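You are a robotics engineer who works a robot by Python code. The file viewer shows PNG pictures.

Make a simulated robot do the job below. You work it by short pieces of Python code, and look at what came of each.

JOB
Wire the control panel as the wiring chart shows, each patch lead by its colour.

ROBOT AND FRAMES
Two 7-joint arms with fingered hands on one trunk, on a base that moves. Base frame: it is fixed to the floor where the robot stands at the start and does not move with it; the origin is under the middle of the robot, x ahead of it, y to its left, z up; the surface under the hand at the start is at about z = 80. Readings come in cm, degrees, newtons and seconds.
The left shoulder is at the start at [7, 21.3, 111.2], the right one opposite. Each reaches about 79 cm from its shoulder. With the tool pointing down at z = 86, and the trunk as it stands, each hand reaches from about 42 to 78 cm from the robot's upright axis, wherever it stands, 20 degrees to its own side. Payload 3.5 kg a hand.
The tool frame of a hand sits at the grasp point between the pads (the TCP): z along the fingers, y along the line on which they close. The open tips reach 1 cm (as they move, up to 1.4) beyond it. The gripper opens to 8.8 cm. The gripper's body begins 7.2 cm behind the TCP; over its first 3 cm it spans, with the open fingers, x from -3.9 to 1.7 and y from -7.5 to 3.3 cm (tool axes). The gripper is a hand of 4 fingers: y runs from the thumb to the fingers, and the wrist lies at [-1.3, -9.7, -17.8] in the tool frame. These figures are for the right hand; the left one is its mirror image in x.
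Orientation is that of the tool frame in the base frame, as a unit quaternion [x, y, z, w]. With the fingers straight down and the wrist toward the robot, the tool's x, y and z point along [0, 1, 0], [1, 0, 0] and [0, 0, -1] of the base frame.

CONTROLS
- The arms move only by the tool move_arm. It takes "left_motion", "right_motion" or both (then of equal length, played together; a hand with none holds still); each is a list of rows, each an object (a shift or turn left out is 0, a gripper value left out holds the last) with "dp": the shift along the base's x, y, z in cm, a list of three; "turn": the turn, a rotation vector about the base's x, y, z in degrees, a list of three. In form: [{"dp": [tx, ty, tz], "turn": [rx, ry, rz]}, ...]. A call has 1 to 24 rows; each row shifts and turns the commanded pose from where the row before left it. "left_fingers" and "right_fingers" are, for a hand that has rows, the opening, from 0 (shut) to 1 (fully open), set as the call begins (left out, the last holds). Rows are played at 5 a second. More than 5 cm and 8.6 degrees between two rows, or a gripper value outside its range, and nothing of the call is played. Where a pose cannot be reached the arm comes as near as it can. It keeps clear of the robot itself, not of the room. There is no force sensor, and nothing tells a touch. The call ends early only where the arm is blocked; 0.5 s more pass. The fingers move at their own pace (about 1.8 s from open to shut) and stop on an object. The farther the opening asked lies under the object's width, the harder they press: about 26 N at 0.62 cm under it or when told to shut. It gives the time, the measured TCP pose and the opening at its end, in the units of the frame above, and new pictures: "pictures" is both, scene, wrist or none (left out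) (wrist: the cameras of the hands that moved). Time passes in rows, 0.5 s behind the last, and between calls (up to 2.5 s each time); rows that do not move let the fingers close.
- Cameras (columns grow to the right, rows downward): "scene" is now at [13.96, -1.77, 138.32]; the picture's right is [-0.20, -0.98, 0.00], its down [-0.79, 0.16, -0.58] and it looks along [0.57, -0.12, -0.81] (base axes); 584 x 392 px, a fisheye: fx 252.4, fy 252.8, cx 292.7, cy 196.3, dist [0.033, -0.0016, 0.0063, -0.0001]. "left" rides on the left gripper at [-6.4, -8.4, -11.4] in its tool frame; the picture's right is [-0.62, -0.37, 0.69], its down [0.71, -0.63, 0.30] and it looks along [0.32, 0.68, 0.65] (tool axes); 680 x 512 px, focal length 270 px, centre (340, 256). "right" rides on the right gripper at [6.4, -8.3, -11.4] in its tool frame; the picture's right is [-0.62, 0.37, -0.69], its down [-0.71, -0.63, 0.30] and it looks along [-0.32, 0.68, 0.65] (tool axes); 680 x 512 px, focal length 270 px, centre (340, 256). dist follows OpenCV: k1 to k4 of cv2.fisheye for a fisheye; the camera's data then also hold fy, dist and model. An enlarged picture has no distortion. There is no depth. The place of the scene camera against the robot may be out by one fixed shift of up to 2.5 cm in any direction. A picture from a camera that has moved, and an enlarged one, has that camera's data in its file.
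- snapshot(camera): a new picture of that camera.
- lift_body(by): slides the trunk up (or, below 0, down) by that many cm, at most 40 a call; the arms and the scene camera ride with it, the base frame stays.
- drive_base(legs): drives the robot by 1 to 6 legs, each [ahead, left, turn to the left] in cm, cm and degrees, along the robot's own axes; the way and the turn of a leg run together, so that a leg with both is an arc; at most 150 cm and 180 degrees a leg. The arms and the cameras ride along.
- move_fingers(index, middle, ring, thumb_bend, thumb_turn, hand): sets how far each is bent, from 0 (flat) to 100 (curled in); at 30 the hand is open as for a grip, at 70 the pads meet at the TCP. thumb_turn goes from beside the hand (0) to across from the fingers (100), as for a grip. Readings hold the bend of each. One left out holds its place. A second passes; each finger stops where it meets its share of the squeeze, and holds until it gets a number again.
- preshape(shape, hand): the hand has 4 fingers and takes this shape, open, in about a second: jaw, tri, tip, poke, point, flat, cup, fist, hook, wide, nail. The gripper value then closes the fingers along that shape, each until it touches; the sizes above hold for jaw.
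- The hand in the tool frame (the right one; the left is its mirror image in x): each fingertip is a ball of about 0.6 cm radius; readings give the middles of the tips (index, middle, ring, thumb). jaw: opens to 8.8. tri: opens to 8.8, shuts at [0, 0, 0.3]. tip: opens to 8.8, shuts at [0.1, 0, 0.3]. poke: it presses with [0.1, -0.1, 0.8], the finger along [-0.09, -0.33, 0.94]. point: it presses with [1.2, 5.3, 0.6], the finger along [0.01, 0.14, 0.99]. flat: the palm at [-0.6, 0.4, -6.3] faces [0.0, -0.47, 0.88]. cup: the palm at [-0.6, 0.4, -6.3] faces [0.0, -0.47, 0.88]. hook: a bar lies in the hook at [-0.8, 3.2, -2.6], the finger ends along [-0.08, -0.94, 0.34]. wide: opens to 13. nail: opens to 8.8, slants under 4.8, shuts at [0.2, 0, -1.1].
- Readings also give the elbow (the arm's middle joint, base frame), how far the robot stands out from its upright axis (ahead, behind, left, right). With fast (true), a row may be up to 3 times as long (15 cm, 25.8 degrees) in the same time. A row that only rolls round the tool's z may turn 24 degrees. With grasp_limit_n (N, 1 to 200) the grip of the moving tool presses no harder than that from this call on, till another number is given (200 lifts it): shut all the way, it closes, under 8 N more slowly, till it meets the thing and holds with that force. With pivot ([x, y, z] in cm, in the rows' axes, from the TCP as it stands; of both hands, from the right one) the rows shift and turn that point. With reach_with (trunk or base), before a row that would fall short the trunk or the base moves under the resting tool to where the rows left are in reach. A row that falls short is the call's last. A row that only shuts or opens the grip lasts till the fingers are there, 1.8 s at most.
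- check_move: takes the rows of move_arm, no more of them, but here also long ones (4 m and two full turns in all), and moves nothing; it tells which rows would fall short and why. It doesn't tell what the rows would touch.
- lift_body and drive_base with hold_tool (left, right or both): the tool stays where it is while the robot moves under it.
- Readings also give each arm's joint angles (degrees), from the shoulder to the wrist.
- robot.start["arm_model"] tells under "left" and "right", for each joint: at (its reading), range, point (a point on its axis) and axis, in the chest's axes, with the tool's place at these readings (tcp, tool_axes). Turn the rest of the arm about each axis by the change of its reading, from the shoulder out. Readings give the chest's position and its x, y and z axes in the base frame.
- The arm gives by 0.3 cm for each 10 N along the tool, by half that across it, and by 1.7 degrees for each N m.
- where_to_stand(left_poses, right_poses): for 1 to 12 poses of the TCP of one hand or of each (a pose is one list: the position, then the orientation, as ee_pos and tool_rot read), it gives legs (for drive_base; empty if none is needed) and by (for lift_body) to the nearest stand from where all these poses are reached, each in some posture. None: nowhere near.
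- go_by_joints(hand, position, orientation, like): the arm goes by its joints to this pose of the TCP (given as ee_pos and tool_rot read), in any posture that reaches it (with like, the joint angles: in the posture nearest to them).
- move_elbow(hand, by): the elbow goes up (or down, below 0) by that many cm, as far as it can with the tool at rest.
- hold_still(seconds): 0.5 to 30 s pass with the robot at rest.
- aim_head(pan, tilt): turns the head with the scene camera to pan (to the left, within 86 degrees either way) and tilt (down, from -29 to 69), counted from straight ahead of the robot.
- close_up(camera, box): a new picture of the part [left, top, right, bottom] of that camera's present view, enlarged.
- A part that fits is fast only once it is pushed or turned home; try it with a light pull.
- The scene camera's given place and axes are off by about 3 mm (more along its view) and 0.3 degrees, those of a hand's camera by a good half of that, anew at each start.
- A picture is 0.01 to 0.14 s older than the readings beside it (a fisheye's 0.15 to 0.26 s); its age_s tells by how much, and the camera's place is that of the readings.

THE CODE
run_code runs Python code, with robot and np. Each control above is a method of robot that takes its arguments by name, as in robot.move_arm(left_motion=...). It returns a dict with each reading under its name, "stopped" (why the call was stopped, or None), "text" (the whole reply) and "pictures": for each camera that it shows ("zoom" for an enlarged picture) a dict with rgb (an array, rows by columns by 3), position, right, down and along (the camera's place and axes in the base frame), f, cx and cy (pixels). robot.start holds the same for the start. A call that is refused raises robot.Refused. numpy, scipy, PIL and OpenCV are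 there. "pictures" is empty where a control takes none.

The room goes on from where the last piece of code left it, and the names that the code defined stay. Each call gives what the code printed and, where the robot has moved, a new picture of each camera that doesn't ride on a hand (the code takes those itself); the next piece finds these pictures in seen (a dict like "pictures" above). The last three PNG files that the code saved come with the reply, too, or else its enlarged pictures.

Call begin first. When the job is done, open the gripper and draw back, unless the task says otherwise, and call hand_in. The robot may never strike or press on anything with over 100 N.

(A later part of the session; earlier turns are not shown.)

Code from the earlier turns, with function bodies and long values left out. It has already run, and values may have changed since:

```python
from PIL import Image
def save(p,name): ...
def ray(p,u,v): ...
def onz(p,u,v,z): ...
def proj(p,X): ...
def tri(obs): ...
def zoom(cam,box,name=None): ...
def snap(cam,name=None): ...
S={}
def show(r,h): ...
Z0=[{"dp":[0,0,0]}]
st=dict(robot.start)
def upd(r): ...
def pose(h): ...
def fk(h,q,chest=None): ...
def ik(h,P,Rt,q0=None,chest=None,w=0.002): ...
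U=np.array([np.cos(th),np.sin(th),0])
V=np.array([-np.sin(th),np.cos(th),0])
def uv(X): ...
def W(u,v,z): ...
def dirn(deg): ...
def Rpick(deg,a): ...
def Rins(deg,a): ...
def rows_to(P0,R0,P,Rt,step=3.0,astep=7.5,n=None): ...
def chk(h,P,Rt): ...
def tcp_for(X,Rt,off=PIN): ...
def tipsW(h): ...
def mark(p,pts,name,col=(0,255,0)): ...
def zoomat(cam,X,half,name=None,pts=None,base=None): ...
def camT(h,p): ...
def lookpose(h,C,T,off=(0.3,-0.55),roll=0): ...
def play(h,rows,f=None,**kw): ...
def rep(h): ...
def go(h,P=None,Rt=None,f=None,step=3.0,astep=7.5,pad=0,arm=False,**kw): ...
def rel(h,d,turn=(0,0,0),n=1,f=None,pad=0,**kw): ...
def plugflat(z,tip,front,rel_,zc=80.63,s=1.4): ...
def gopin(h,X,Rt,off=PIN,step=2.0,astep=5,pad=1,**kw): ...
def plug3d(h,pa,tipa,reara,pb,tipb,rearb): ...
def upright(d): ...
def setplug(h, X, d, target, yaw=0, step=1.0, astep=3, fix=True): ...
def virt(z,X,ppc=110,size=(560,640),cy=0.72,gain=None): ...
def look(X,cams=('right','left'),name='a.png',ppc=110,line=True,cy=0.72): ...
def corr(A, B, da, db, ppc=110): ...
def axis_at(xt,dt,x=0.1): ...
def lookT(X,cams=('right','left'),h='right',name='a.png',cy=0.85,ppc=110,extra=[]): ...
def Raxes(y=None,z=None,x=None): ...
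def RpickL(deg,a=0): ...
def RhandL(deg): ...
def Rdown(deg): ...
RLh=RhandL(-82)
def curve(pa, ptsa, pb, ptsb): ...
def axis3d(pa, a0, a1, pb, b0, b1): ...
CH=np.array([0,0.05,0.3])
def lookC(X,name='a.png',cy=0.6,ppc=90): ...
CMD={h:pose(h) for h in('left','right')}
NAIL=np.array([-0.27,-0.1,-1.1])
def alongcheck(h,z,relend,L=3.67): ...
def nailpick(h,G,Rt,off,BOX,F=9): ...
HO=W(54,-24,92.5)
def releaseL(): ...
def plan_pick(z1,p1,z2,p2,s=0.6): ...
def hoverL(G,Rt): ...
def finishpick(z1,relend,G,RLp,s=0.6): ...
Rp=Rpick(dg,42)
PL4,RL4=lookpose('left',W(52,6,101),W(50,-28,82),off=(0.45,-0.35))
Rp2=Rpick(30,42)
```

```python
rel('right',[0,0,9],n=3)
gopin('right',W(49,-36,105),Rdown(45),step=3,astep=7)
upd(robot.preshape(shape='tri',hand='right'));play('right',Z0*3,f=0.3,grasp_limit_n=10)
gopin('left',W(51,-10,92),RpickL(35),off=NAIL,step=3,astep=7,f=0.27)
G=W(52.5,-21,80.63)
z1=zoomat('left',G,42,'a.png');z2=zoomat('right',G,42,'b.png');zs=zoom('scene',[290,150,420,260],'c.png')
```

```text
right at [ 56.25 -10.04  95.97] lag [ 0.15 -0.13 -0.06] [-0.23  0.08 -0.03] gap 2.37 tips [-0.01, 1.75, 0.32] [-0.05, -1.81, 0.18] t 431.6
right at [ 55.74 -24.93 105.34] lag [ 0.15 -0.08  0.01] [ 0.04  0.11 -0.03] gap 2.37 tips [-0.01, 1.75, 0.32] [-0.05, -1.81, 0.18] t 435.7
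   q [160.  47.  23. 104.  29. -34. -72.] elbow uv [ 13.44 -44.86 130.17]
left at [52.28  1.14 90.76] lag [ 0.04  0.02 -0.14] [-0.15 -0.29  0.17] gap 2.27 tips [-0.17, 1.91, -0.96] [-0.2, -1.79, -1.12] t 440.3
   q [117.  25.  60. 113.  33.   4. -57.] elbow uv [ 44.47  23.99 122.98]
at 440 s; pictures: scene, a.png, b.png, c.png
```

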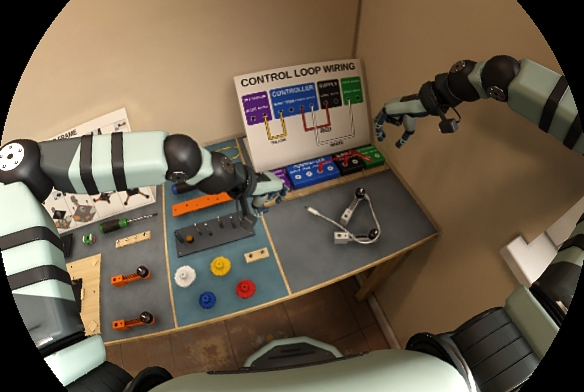

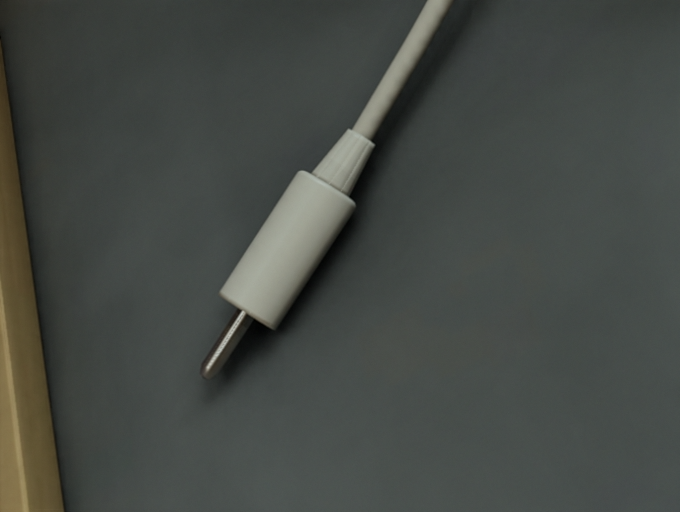

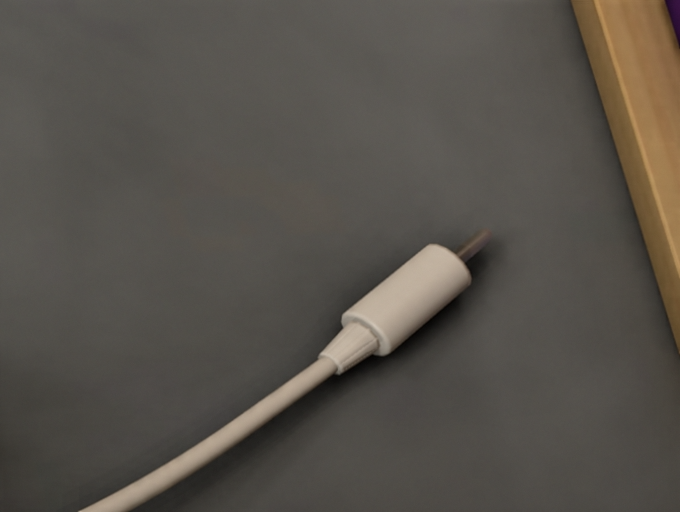

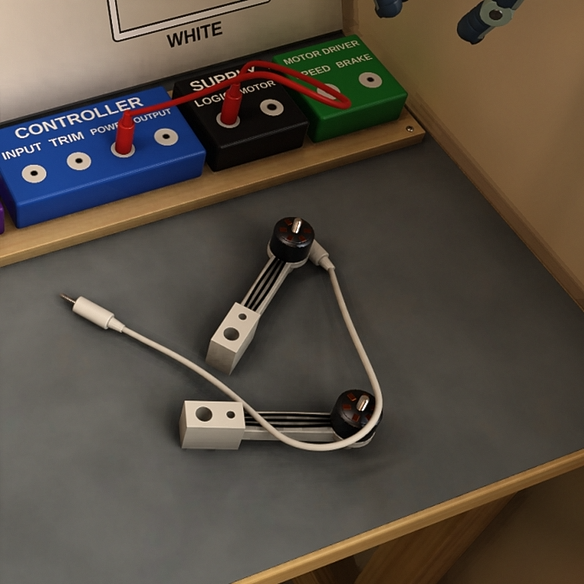

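```python
upd(robot.move_elbow(hand='right',by=6));print(uv(st['right_elbow']),st['right_joint angles']);rep('right')
G,dg=plan_pick(z1,[(204,377),(248,311),(361,137)],z2,[(490,232),(451,264),(330,364)])
RLp=RpickL(dg);z1=hoverL(G,RLp)
```

```text
[ 14.53 -38.66 135.52] [164.1, 29.2, -2.6, 105.3, -5.8, -35.5, -57.0]
right at [ 55.73 -24.83 105.44] lag [0.14 0.02 0.11] [ 0.04  0.11 -0.03] gap 2.61 tips [0.72, 1.88, 0.27] [0.08, -2.04, 0.27] t 441.4
(array([58.91, -8.07, 80.41]), [0.04, 0.04]) (array([57.95, -9.07, 80.47]), [0.09, 0.09]) (array([ 55.47, -11.74,  80.48]), [0.06, 0.06])
G [57.54 -9.51 80.63] [ 54.21 -21.5   80.63] 46.89500505371776
left at [57.72 -9.4  86.5 ] lag [-0.07 -0.02 -0.03] [-0.06 -0.15  0.13] gap 2.27 tips [-0.17, 1.91, -0.96] [-0.2, -1.79, -1.12] t 443.2
   q [107.   1.  62.  86.  36.   8. -45.] elbow uv [ 44.84  11.39 119.11]
left at [57.79 -9.53 80.95] lag [-0.   -0.15  0.02] [-0.06 -0.15  0.13] gap 2.27 tips [-0.17, 1.91, -0.96] [-0.2, -1.79, -1.12] t 445.2
   q [101.  -1.  58.  84.  32.  11. -47.] elbow uv [ 45.14  10.63 115.47]
at 445 s; pictures: scene, a.png
```

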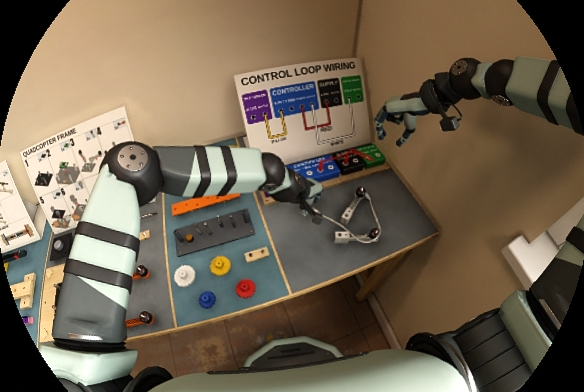

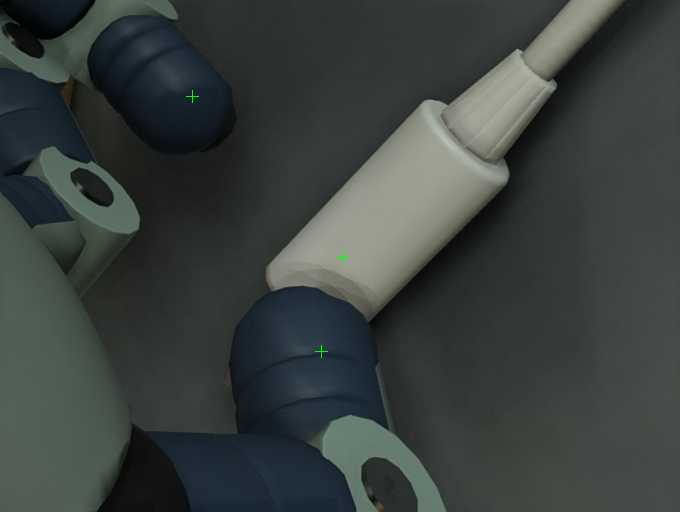

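```python
finishpick(z1,(538,66),G,RLp,s=0.55)
if 0.4<st['left_finger_gap']<1.3:
    rel('left',[0,0,7],n=5)
    gopin('left',HO,RLh,off=NAIL,step=2,astep=5,pad=6)
    wl=snap('left');wr=snap('right');Image.fromarray(np.hstack([wl['rgb'],wr['rgb']])).save('b.png');zs=zoom('scene',[280,130,420,260],'c.png')
```

```text
relief end in tool [-3.21 -0.28  0.32] face x 0.4636890376110081
[-0.    0.26  0.  ]
left at [57.82 -9.1  79.93] lag [0.03 0.02 0.1 ] [-0.06 -0.15  0.13] gap 2.27 tips [-0.17, 1.91, -0.96] [-0.2, -1.79, -1.12] t 446.1
left at [58.01 -9.2  79.62] lag [ 0.22 -0.08  0.19] [-0.06 -0.15  0.13] gap 2.27 tips [-0.22, 1.7, -1.13] [-0.2, -1.79, -1.12] t 446.6
left at [57.84 -9.15 79.43] lag [ 0.05 -0.03  0.25] [-0.12 -0.3   0.03] gap 2.41 tips [-0.22, 1.7, -1.13] [-0.15, -1.82, -1.24] t 447.3
[80.57 80.66]
left at [57.87 -9.19 79.48] lag [ 0.08 -0.07  0.3 ] [-0.16 -0.2   0.03] gap 0.89 tips [-0.25, 0.76, -1.08] [-0.24, -1.23, -1.2] t 449.3
left at [57.71 -9.06 81.69] lag [-0.08  0.06  0.11] [ 0.05 -0.11  0.03] gap 0.65 tips [-0.23, 0.82, -0.98] [-0.24, -1.23, -1.2] t 450.4
left at [57.72 -9.03 81.66] lag [-0.07  0.09  0.08] [ 0.05 -0.11  0.03] gap 0.55 tips [-0.35, 0.67, -1.01] [-0.27, -1.23, -1.07] t 451.1
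left at [57.78 -9.08 88.67] lag [-0.01  0.04  0.09] [ 0.05 -0.11  0.03] gap 0.56 tips [-0.35, 0.67, -1.01] [-0.27, -1.23, -1.07] t 452.5
left at [ 58.19 -13.14  92.27] lag [ 0.08 -0.07  0.04] [0.05 0.18 0.31] gap 0.6 tips [-0.27, 0.73, -1.07] [-0.12, -1.16, -1.12] t 458.1
   q [ 62.  20.  78.  96. -34.  25. -31.] elbow uv [43.45 21.33 97.56]
at 459 s; pictures: scene, a.png, b.png, c.png
```

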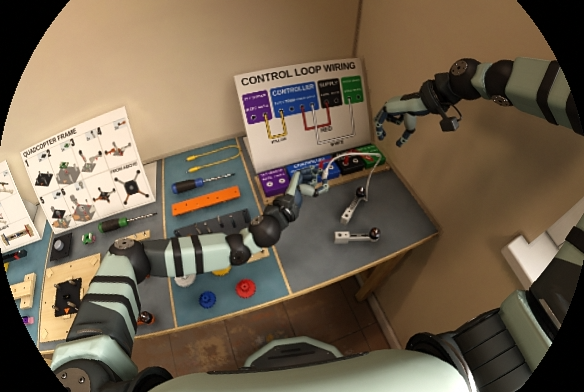

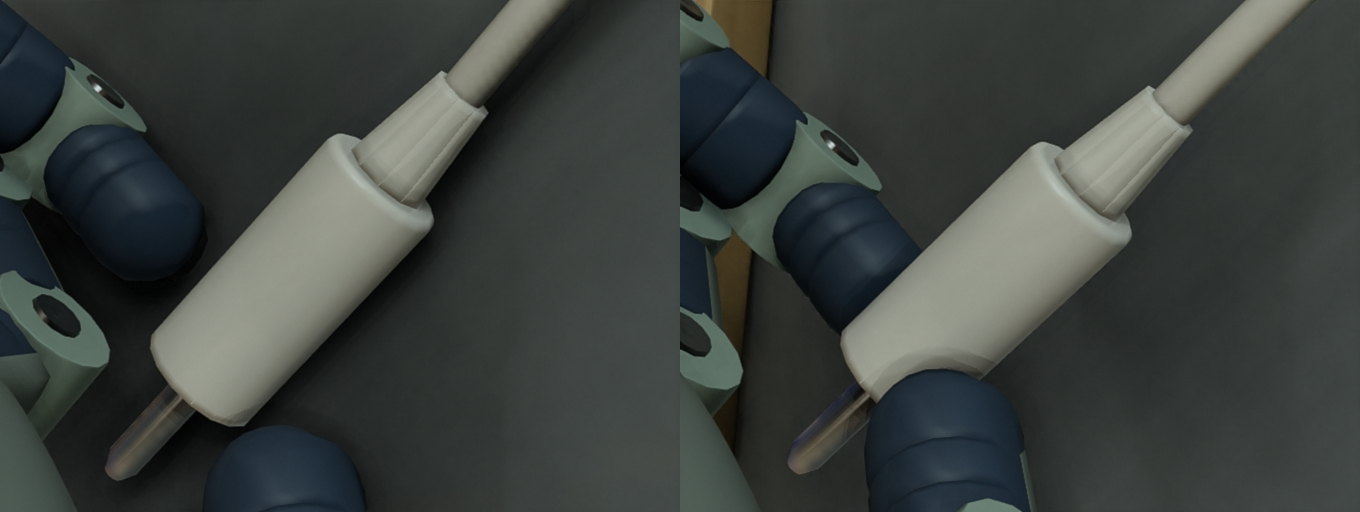

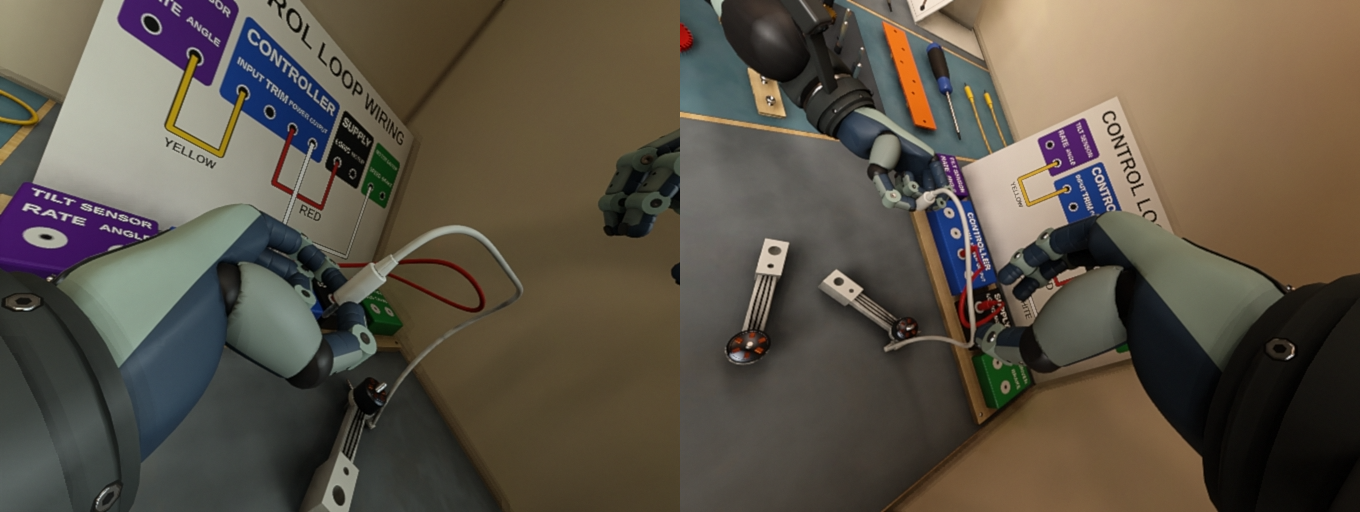

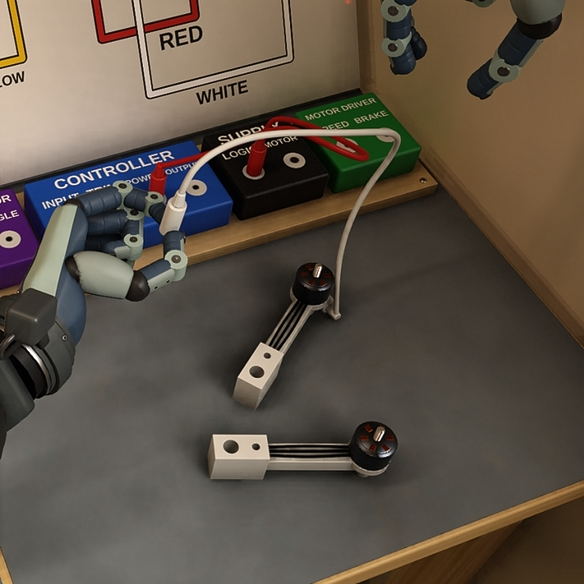

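```python
curve(wl,[(410,246),(440,230),(470,230),(500,255)],wr,[(258,192),(272,190),(283,202),(290,240),(293,300),(292,343)])
A,B=look(HO+[0,0,0.3],name='a.png',cy=0.7,line=False)
```

```text
(410, 246) [ 54.14 -24.61  96.71] [0.0, 0.0]
(440, 230) [ 53.93 -25.24  98.2 ] [0.01, 0.01]
(470, 230) [ 53.91 -27.39  99.17] [0.0, 0.0]
(500, 255) [ 53.12 -30.84  99.31] [0.02, 0.02]
at 459 s; pictures: a.png
```

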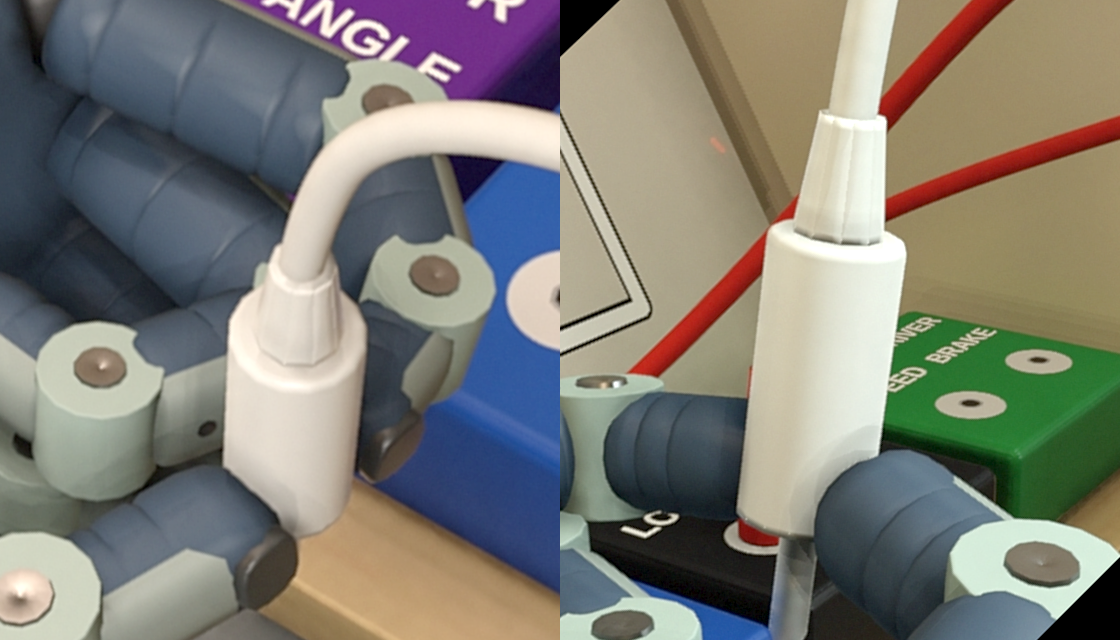

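```python
Xr,d=axis3d(A,(288,500),(304,265),B,(232,600),(294,118))
RH=upright(d).inv()*Rdown(53)
Gc=Xr+d*(3.67-1.95)
gopin('right',Gc+RH.apply([0,0,-9]),RH,off=CH,f=0.3,step=2)
gopin('right',Gc+RH.apply([0,0,-0.6]),RH,off=CH,step=0.8)
A,B=lookC(Gc);snap('left','b.png');
```

```text
rear [ 57.89 -12.3   95.68] [ 53.96 -24.3   95.68] [0.1, 0.1] dir [ 0.06  0.12 -0.99] tilt 7.5 cond 1.0
right at [ 57.45 -13.24 103.15] lag [ 0.04 -0.02 -0.04] [-0.12  0.    0.2 ] gap 2.61 tips [0.72, 1.88, 0.27] [0.08, -2.04, 0.27] t 460.6
   q [154.  26.  11. 107. -12. -25. -53.] elbow uv [ 19.79 -37.33 134.49]
right at [ 58.08 -12.35  94.77] lag [ 0.17 -0.11 -0.09] [-0.12  0.    0.2 ] gap 2.61 tips [0.72, 1.88, 0.27] [0.08, -2.04, 0.27] t 463.3
   q [142.  25.  10. 108. -15. -14. -58.] elbow uv [ 24.14 -37.81 130.65]
at 463 s; pictures: scene, a.png, b.png
```

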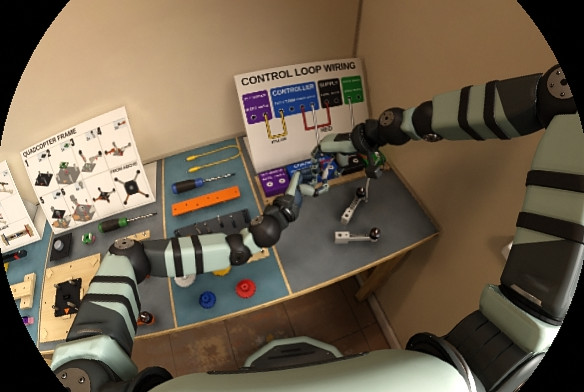

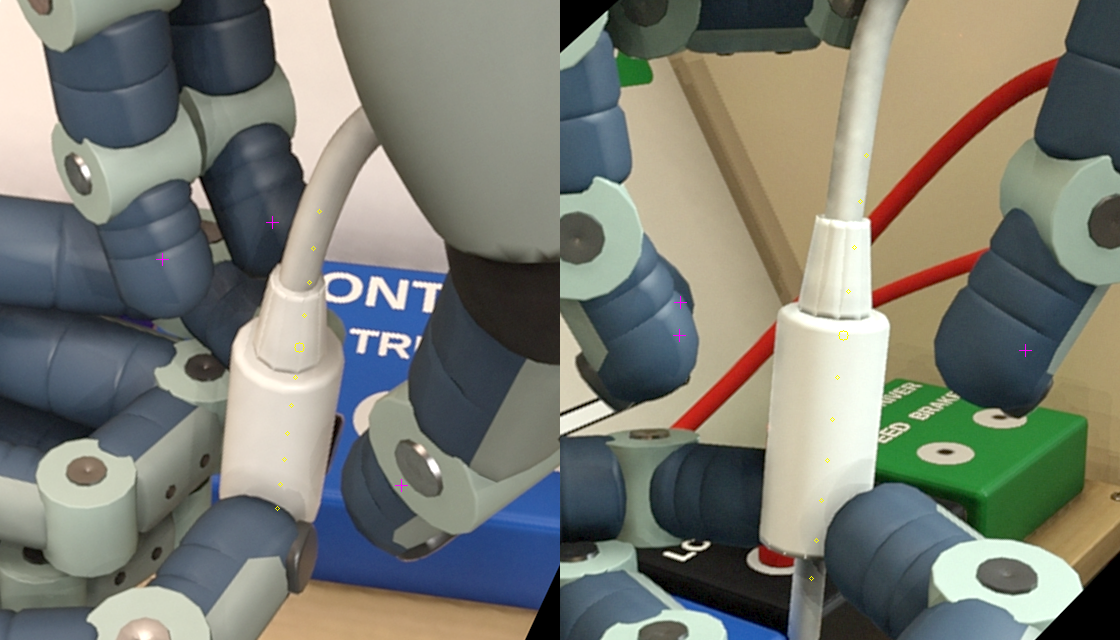

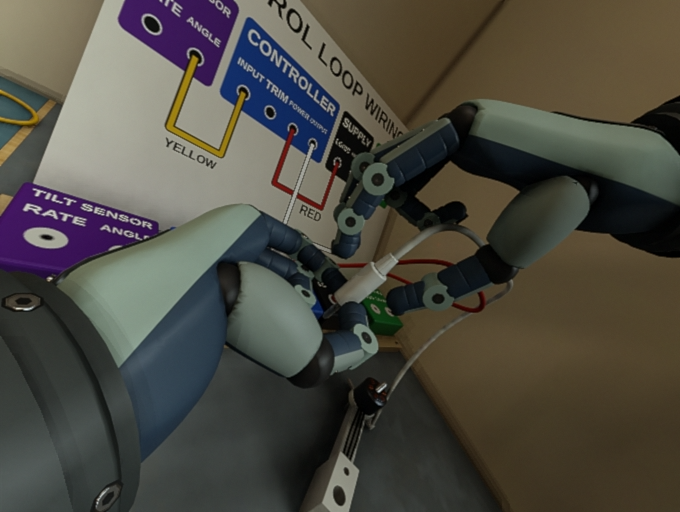

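```python
c=corr(A,B,-11,20,ppc=90)
rel('right',c+0.35*d,n=2)
rel('right',[0,0,0],n=8,f=0.025,grasp_limit_n=7)
A,B=lookC(Gc);print(st['right_fingertips'],st['right_bend'])
```

```text
corr [-0.32  0.  ]
right at [ 57.66 -12.32  94.32] lag [ 0.05 -0.12 -0.2 ] [-0.09  0.11  0.21] gap 2.61 tips [0.72, 1.88, 0.27] [0.08, -2.04, 0.27] t 464.2
right at [ 57.68 -12.33  94.32] lag [ 0.07 -0.13 -0.2 ] [0.13 0.04 0.21] gap 0.41 tips [0.69, 0.73, 0.4] [0.01, -0.86, 0.22] t 466.7
[[0.69, 0.73, 0.4], [-0.73, 0.72, 0.36], [-2.12, -0.42, -5.45], [0.01, -0.86, 0.22]] [68.0, 69.0, 100.0, 68.0, 100.0]
at 467 s; pictures: scene, a.png
```

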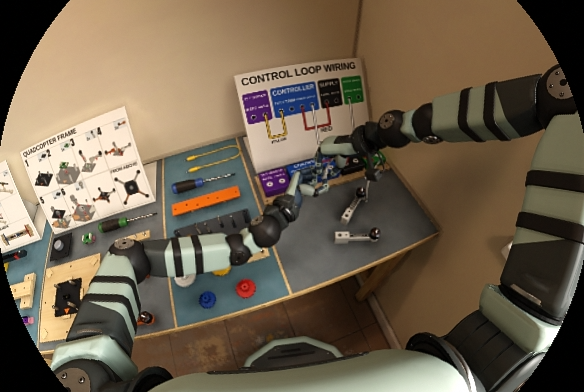

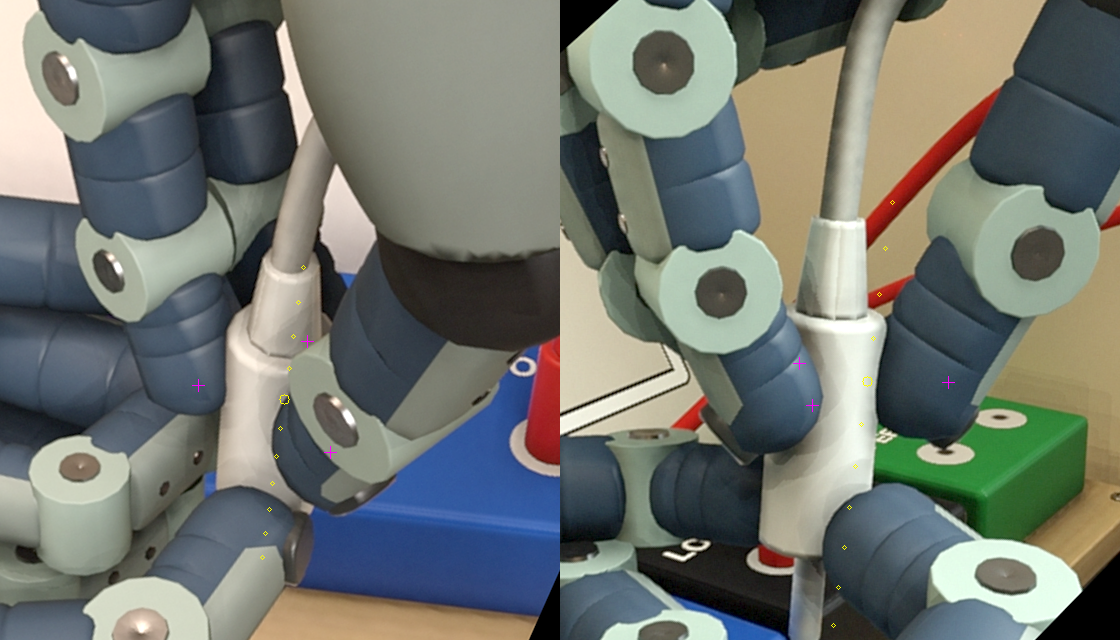

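```python
releaseL()
rel('left',[0,8,2],n=3)
go('left',PL4,RL4,step=3)
gopin('right',W(44,-28,100),Rdown(53),off=CH,step=1.2,pad=3)
wl=snap('left','a.png');zs=zoom('scene',[280,130,440,280],'b.png');print(st['right_fingertips'])
```

```text
left at [ 58.2  -13.11  92.27] lag [ 0.09 -0.04  0.04] [0.05 0.18 0.31] gap 2.93 tips [-0.19, 2.09, -1.13] [-0.08, -2.1, -1.2] t 468.9
left at [ 57.95 -11.61  91.48] lag [ 0.04 -0.02  0.05] [0.05 0.18 0.31] gap 2.93 tips [-0.19, 2.09, -1.13] [-0.08, -2.1, -1.2] t 469.8
left at [57.27 -6.63 91.58] lag [0.06 0.   0.15] [0.05 0.18 0.31] gap 2.93 tips [-0.19, 2.09, -1.13] [-0.08, -2.1, -1.2] t 470.9
left at [57.21  1.44 93.39] lag [-0.    0.07 -0.04] [-0.01  0.11  0.26] gap 2.93 tips [-0.19, 2.09, -1.13] [-0.08, -2.1, -1.2] t 472.3
left at [59.33  8.57 92.29] lag [ 0.22 -0.13 -0.04] [-0.08  0.08  0.22] gap 2.93 tips [-0.19, 2.09, -1.13] [-0.08, -2.1, -1.2] t 475.6
right at [ 49.02 -18.01 100.31] lag [0.11 0.06 0.01] [ 0.22 -0.07 -0.2 ] gap 0.41 tips [0.69, 0.73, 0.4] [0.01, -0.86, 0.22] t 478.5
   q [167.  28.  -1. 125.  -7. -23. -61.] elbow uv [ 13.52 -37.63 135.9 ]
[[0.69, 0.73, 0.4], [-0.73, 0.72, 0.36], [-2.12, -0.42, -5.45], [0.01, -0.86, 0.22]]
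at 479 s; pictures: scene, a.png, b.png
```

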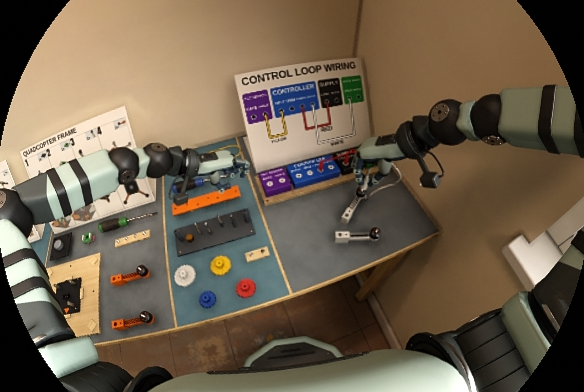

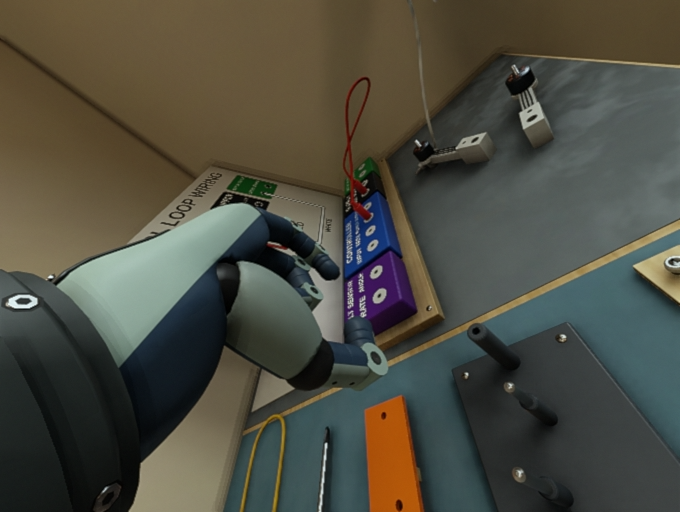

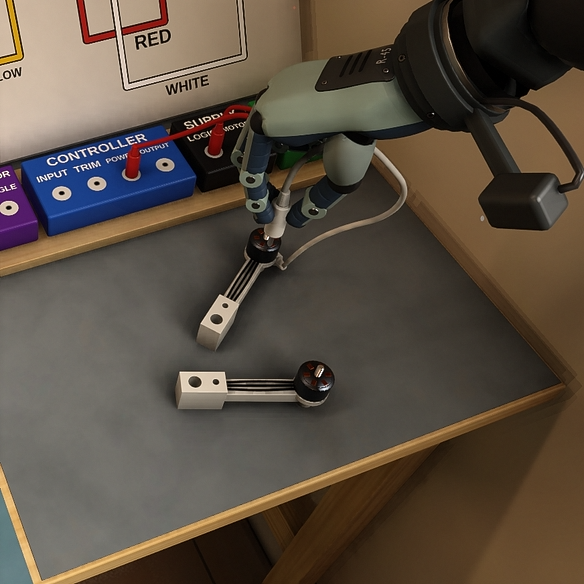

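```python
Xm=W(52,-37,81.5)
z1=zoomat('left',Xm,42,'a.png');z2=zoomat('right',Xm,42,'b.png');zs=zoomat('scene',Xm,20,'c.png')
```

```text
at 479 s; pictures: a.png, b.png, c.png
```

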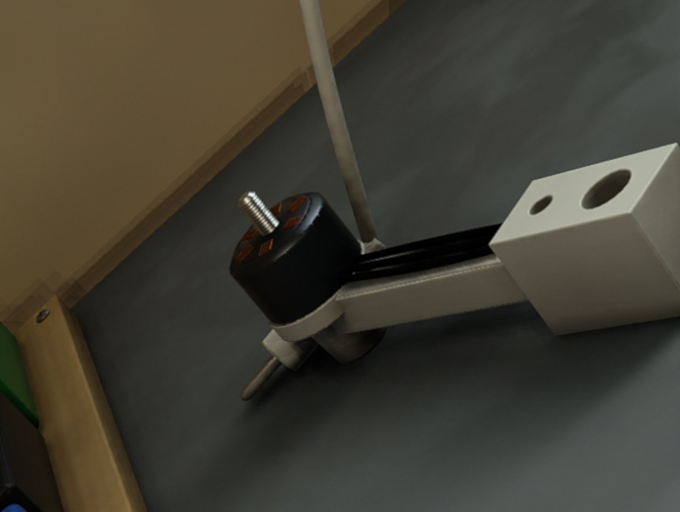

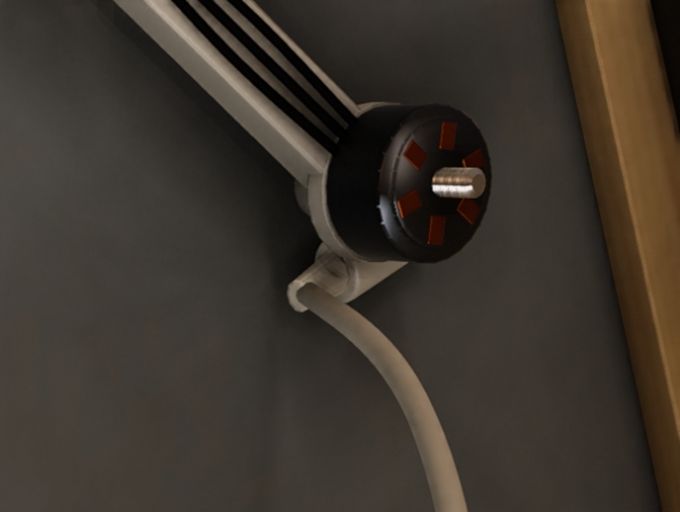

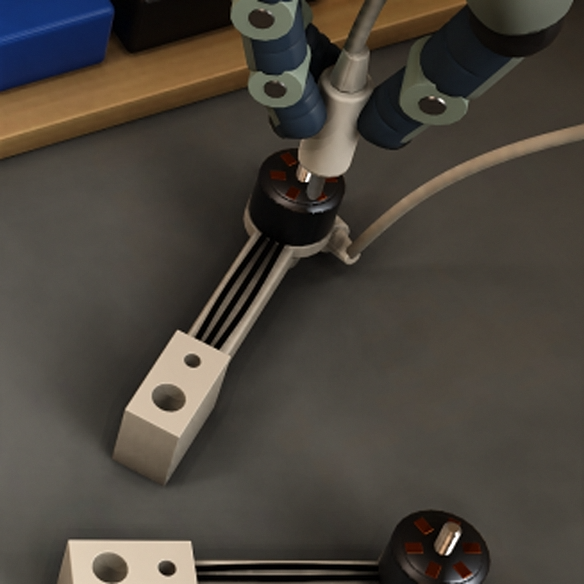

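```python
def resync():
    for h in('left','right'): CMD[h]=pose(h)
gopin('right',W(45,-37,99),Rdown(27),off=CH,step=1.2,astep=3,pad=3)
upd(robot.lift_body(by=5));resync()
z1=zoomat('left',Xm+[0,0,3],60,'a.png');zs=zoom('scene',[300,130,460,280],'b.png');print(pose('right')[0])
```

```text
right at [ 51.89 -26.61  99.27] lag [ 0.11  0.02 -0.03] [-0.12 -0.2   0.07] gap 0.4 tips [0.69, 0.73, 0.4] [0.01, -0.86, 0.22] t 481.0
   q [169.  30.  -9. 122.  -1. -14. -50.] elbow uv [ 12.67 -38.53 135.65]
[ 51.97 -26.67 104.24]
at 482 s; pictures: scene, a.png, b.png
```

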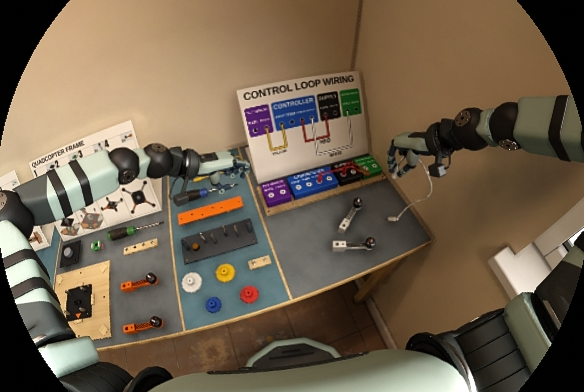

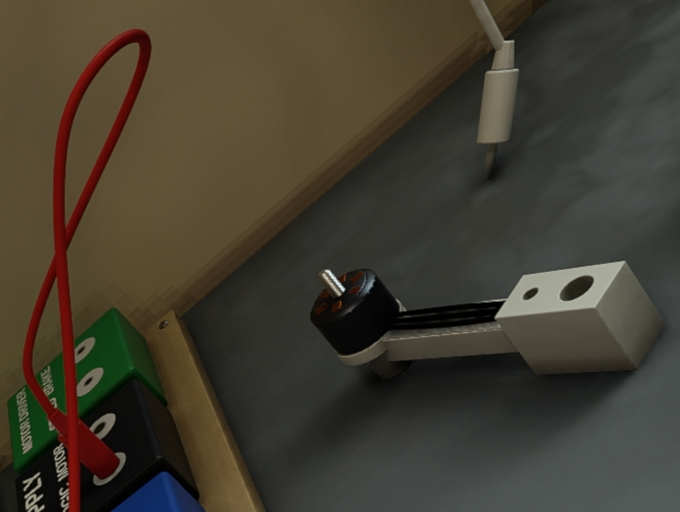

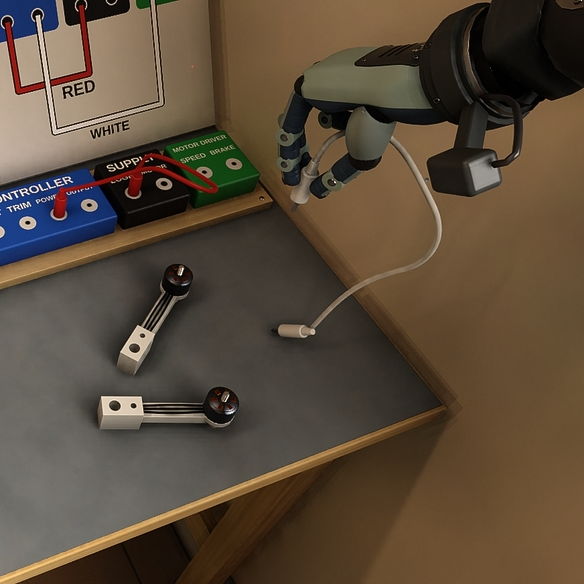

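```python
upd(robot.lift_body(by=9));resync()
go('left',CMD['left'][0]+8*V-[0,0,8],step=3)
P0,R0=CMD['right'];print(uv(P0))
gopin('right',W(53,-15,113),Rdown(27),off=CH,step=1.2,pad=8)
wl=snap('left','a.png');wr=snap('right','b.png');print(st['right_fingertips'])
```

```text
left at [57.55 16.5  98.18] lag [ 0.03 -0.07 -0.02] [-0.   -0.02 -0.11] gap 2.93 tips [-0.19, 2.09, -1.13] [-0.08, -2.1, -1.2] t 486.2
[ 45.09 -37.05 113.22]
right at [ 54.9   -3.43 113.3 ] lag [-0.03  0.01  0.  ] [0.12 0.2  0.07] gap 0.4 tips [0.69, 0.73, 0.4] [0.01, -0.86, 0.22] t 492.7
   q [155.   2.  24. 116.   6.  -5. -12.] elbow uv [ 22.77 -25.63 150.93]
[[0.69, 0.73, 0.4], [-0.73, 0.72, 0.36], [-2.12, -0.42, -5.45], [0.01, -0.86, 0.22]]
at 493 s; pictures: scene, a.png, b.png
```

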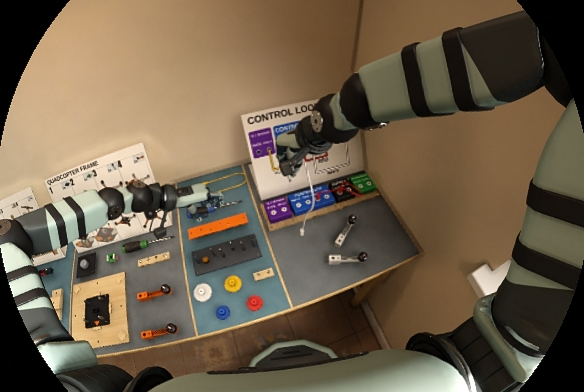

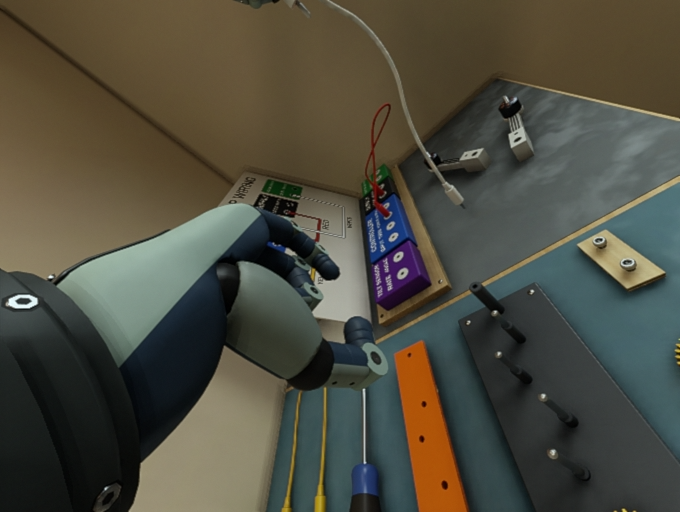

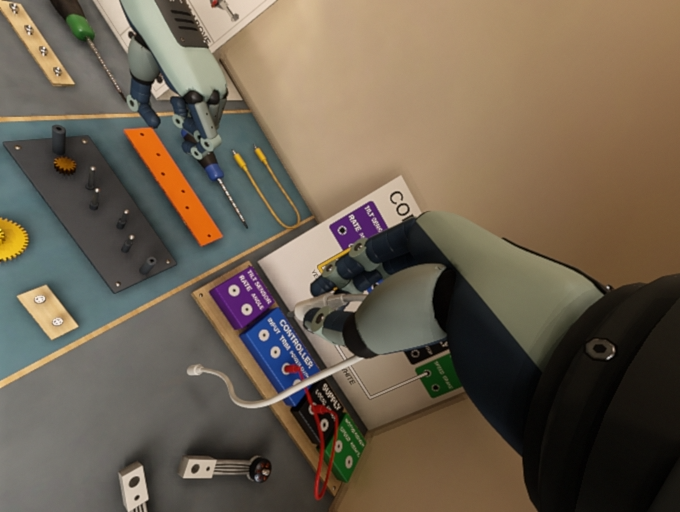

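```python
Xh,e=tri([(wl,446,185),(wr,200,369)]);print(uv(Xh),e)
tipz=Xh[2]-5.0
dd=W(54.5,-21,0)-np.r_[Xh[:2],0]
P0,R0=CMD['right'];go('right',P0+dd,step=0.8,pad=10)
go('right',CMD['right'][0]-[0,0,tipz-80],step=0.7,pad=2)
go('right',CMD['right'][0]-[0,0,2.0]-3.5*U,step=0.6,pad=0)
go('right',CMD['right'][0]-[0,0,3.5]-2*U,step=0.6,pad=2)
print(uv(pose('right')[0]))
wl=snap('left','a.png');wr=snap('right','b.png')
```

```text
[ 52.87 -18.4   87.55] [0.06, 0.06]
right at [ 57.03  -5.54 113.35] lag [-0.05  0.09  0.05] [0.12 0.2  0.07] gap 0.4 tips [0.69, 0.73, 0.4] [0.01, -0.86, 0.22] t 496.0
right at [ 56.92  -5.62 110.77] lag [-0.16  0.01  0.02] [0.12 0.2  0.07] gap 0.4 tips [0.69, 0.73, 0.4] [0.01, -0.86, 0.22] t 497.3
right at [ 53.59  -6.39 108.77] lag [-0.07 -0.02  0.02] [0.12 0.2  0.07] gap 0.4 tips [0.69, 0.73, 0.4] [0.01, -0.86, 0.22] t 499.3
right at [ 51.69  -6.9  105.26] lag [-0.01 -0.11  0.01] [0.12 0.2  0.07] gap 0.4 tips [0.69, 0.73, 0.4] [0.01, -0.86, 0.22] t 501.2
[ 49.05 -17.71 105.26]
at 501 s; pictures: scene, a.png, b.png
```

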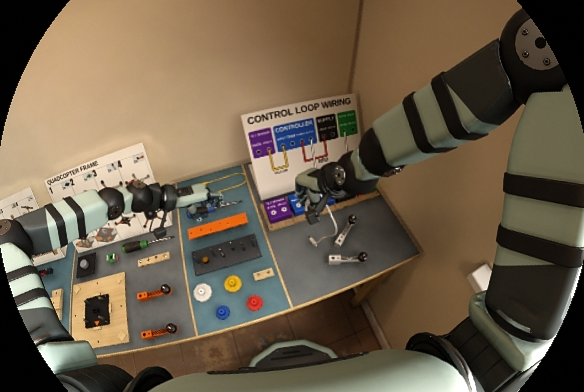

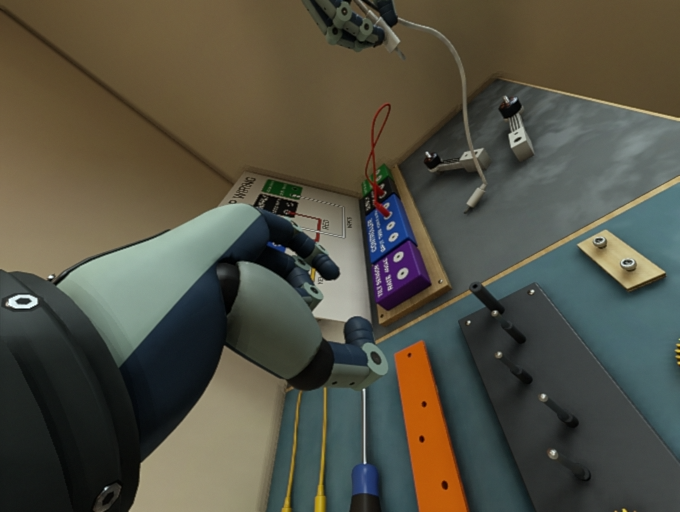

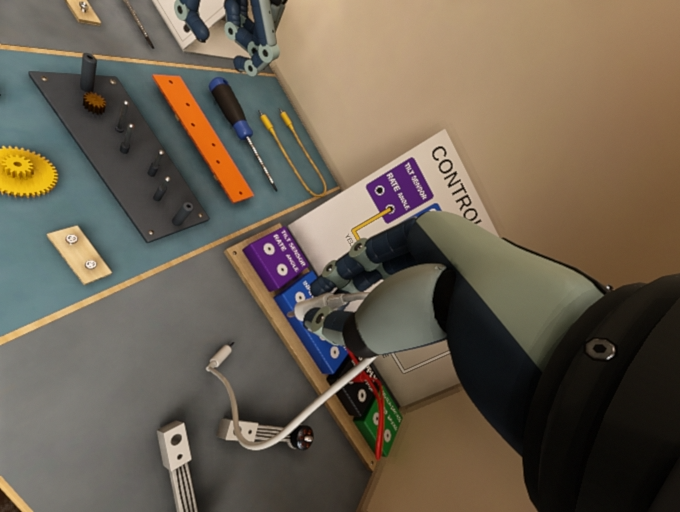

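```python
go('left',CMD['left'][0]+[0,0,11],step=3)
gopin('right',W(52,-28,106.5),Rdown(35),off=CH,step=1.0)
upd(robot.lift_body(by=-14));resync();print(st['chest position'],pose('left')[0],uv(pose('right')[0]))
PLo2,RLo2=lookpose('left',W(56,-3,97),W(63.8,-31.7,84),off=(0.5,-0.3))
go('left',PLo2,RLo2,arm=True)
TIPW=np.array([0,0,0.3+1.95+1.35])
Rins_=Rdown(35)
gopin('right',W(57.5,-31.7,85.2),Rins_,off=TIPW,step=1.0,pad=3)
wl=snap('left','a.png');wr=snap('right','b.png');zs=zoom('scene',[270,125,430,255],'c.png')
```

```text
left at [ 57.49  16.65 109.34] lag [-0.03  0.08  0.14] [-0.   -0.02 -0.11] gap 2.93 tips [-0.19, 2.09, -1.13] [-0.08, -2.1, -1.2] t 503.4
right at [ 56.84 -16.38 106.76] lag [ 0.12 -0.02 -0.04] [ 0.11  0.2  -0.03] gap 0.4 tips [0.69, 0.73, 0.4] [0.01, -0.86, 0.22] t 506.6
   q [146.  19.   5. 115.  -7.  -4. -44.] elbow uv [ 23.88 -35.01 147.04]
[6.26, 1.36, 111.33] [57.41 16.53 95.45] [ 51.99 -28.14  92.73]
left at [67.64  3.31 89.97] lag [0.01 0.07 0.08] [ 0.23 -0.09 -0.16] gap 2.93 tips [-0.19, 2.09, -1.13] [-0.08, -2.1, -1.2] t 511.3
   q [ 98.  33.  60.  87.   0.  -2. -74.] elbow uv [ 45.8   27.1  113.37]
right at [ 62.89 -18.82  88.78] lag [-0.03 -0.04 -0.02] [ 0.1  -0.05  0.08] gap 0.4 tips [0.69, 0.73, 0.4] [0.01, -0.86, 0.22] t 513.6
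   q [133.  20.   6.  98. -10.  -9. -46.] elbow uv [ 28.01 -36.55 127.73]
at 514 s; pictures: scene, a.png, b.png, c.png
```

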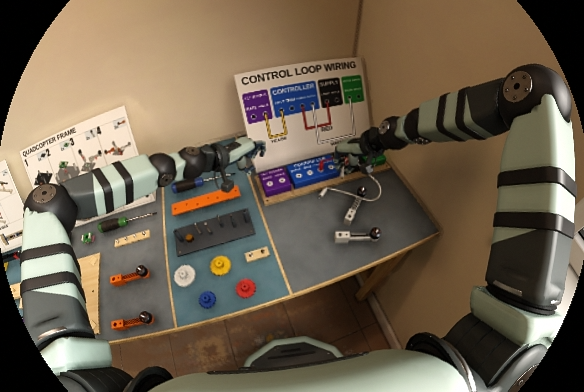

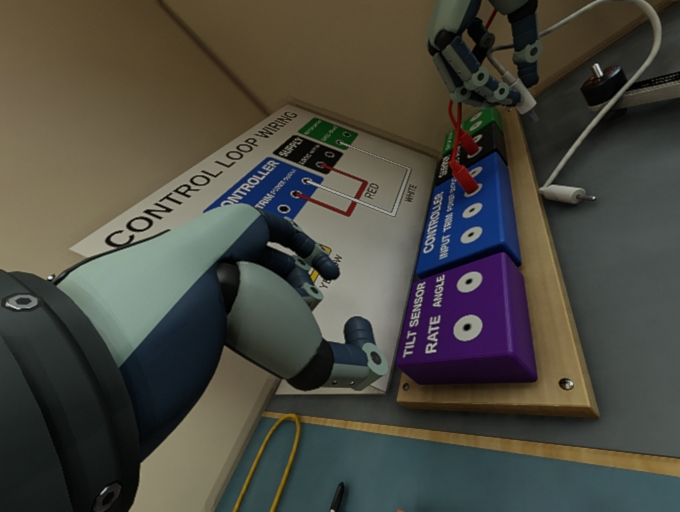

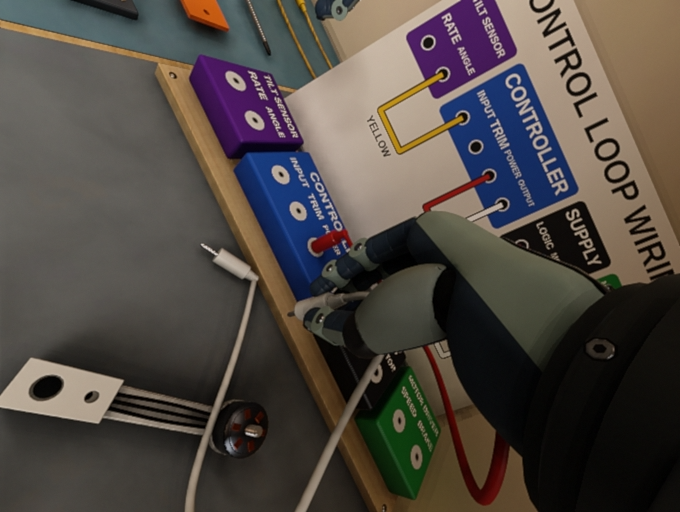

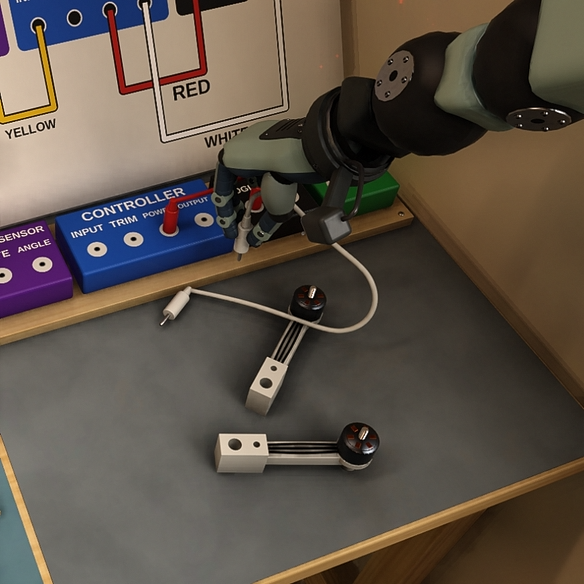

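```python
PLo2,RLo2=lookpose('left',W(51,-4,97),W(63.8,-31.7,84),off=(0.5,-0.3))
go('left',PLo2,RLo2)
gopin('right',W(61,-31.7,85.0),Rins_,off=TIPW,step=0.6,pad=1)
a=zoomat('left',S['OUTPUT']+[0,0,5],100,'a.png')
gopin('right',W(63.8,-31.7,85.0),Rins_,off=TIPW,step=0.5,pad=3)
a=zoomat('left',S['OUTPUT']+[0,0,5],100,'b.png')
A,B=look(S['OUTPUT'],name='c.png',cy=0.8,ppc=100)
```

```text
left at [63.81  3.37 89.96] lag [ 0.03  0.09 -0.03] [ 0.18  0.18 -0.04] gap 2.93 tips [-0.19, 2.09, -1.13] [-0.08, -2.1, -1.2] t 514.6
right at [ 66.39 -18.04  88.65] lag [ 0.05 -0.    0.05] [ 0.1  -0.05  0.08] gap 0.4 tips [0.69, 0.73, 0.4] [0.01, -0.86, 0.22] t 516.2
   q [128.  18.   9.  88.  -9. -13. -44.] elbow uv [ 30.06 -35.82 125.91]
right at [ 69.16 -17.45  88.58] lag [ 0.09 -0.01 -0.02] [ 0.1  -0.05  0.08] gap 0.4 tips [0.69, 0.73, 0.4] [0.01, -0.86, 0.22] t 518.1
   q [123.  16.  10.  79.  -9. -17. -42.] elbow uv [ 31.58 -35.51 124.41]
at 518 s; pictures: scene, a.png, b.png, c.png
```

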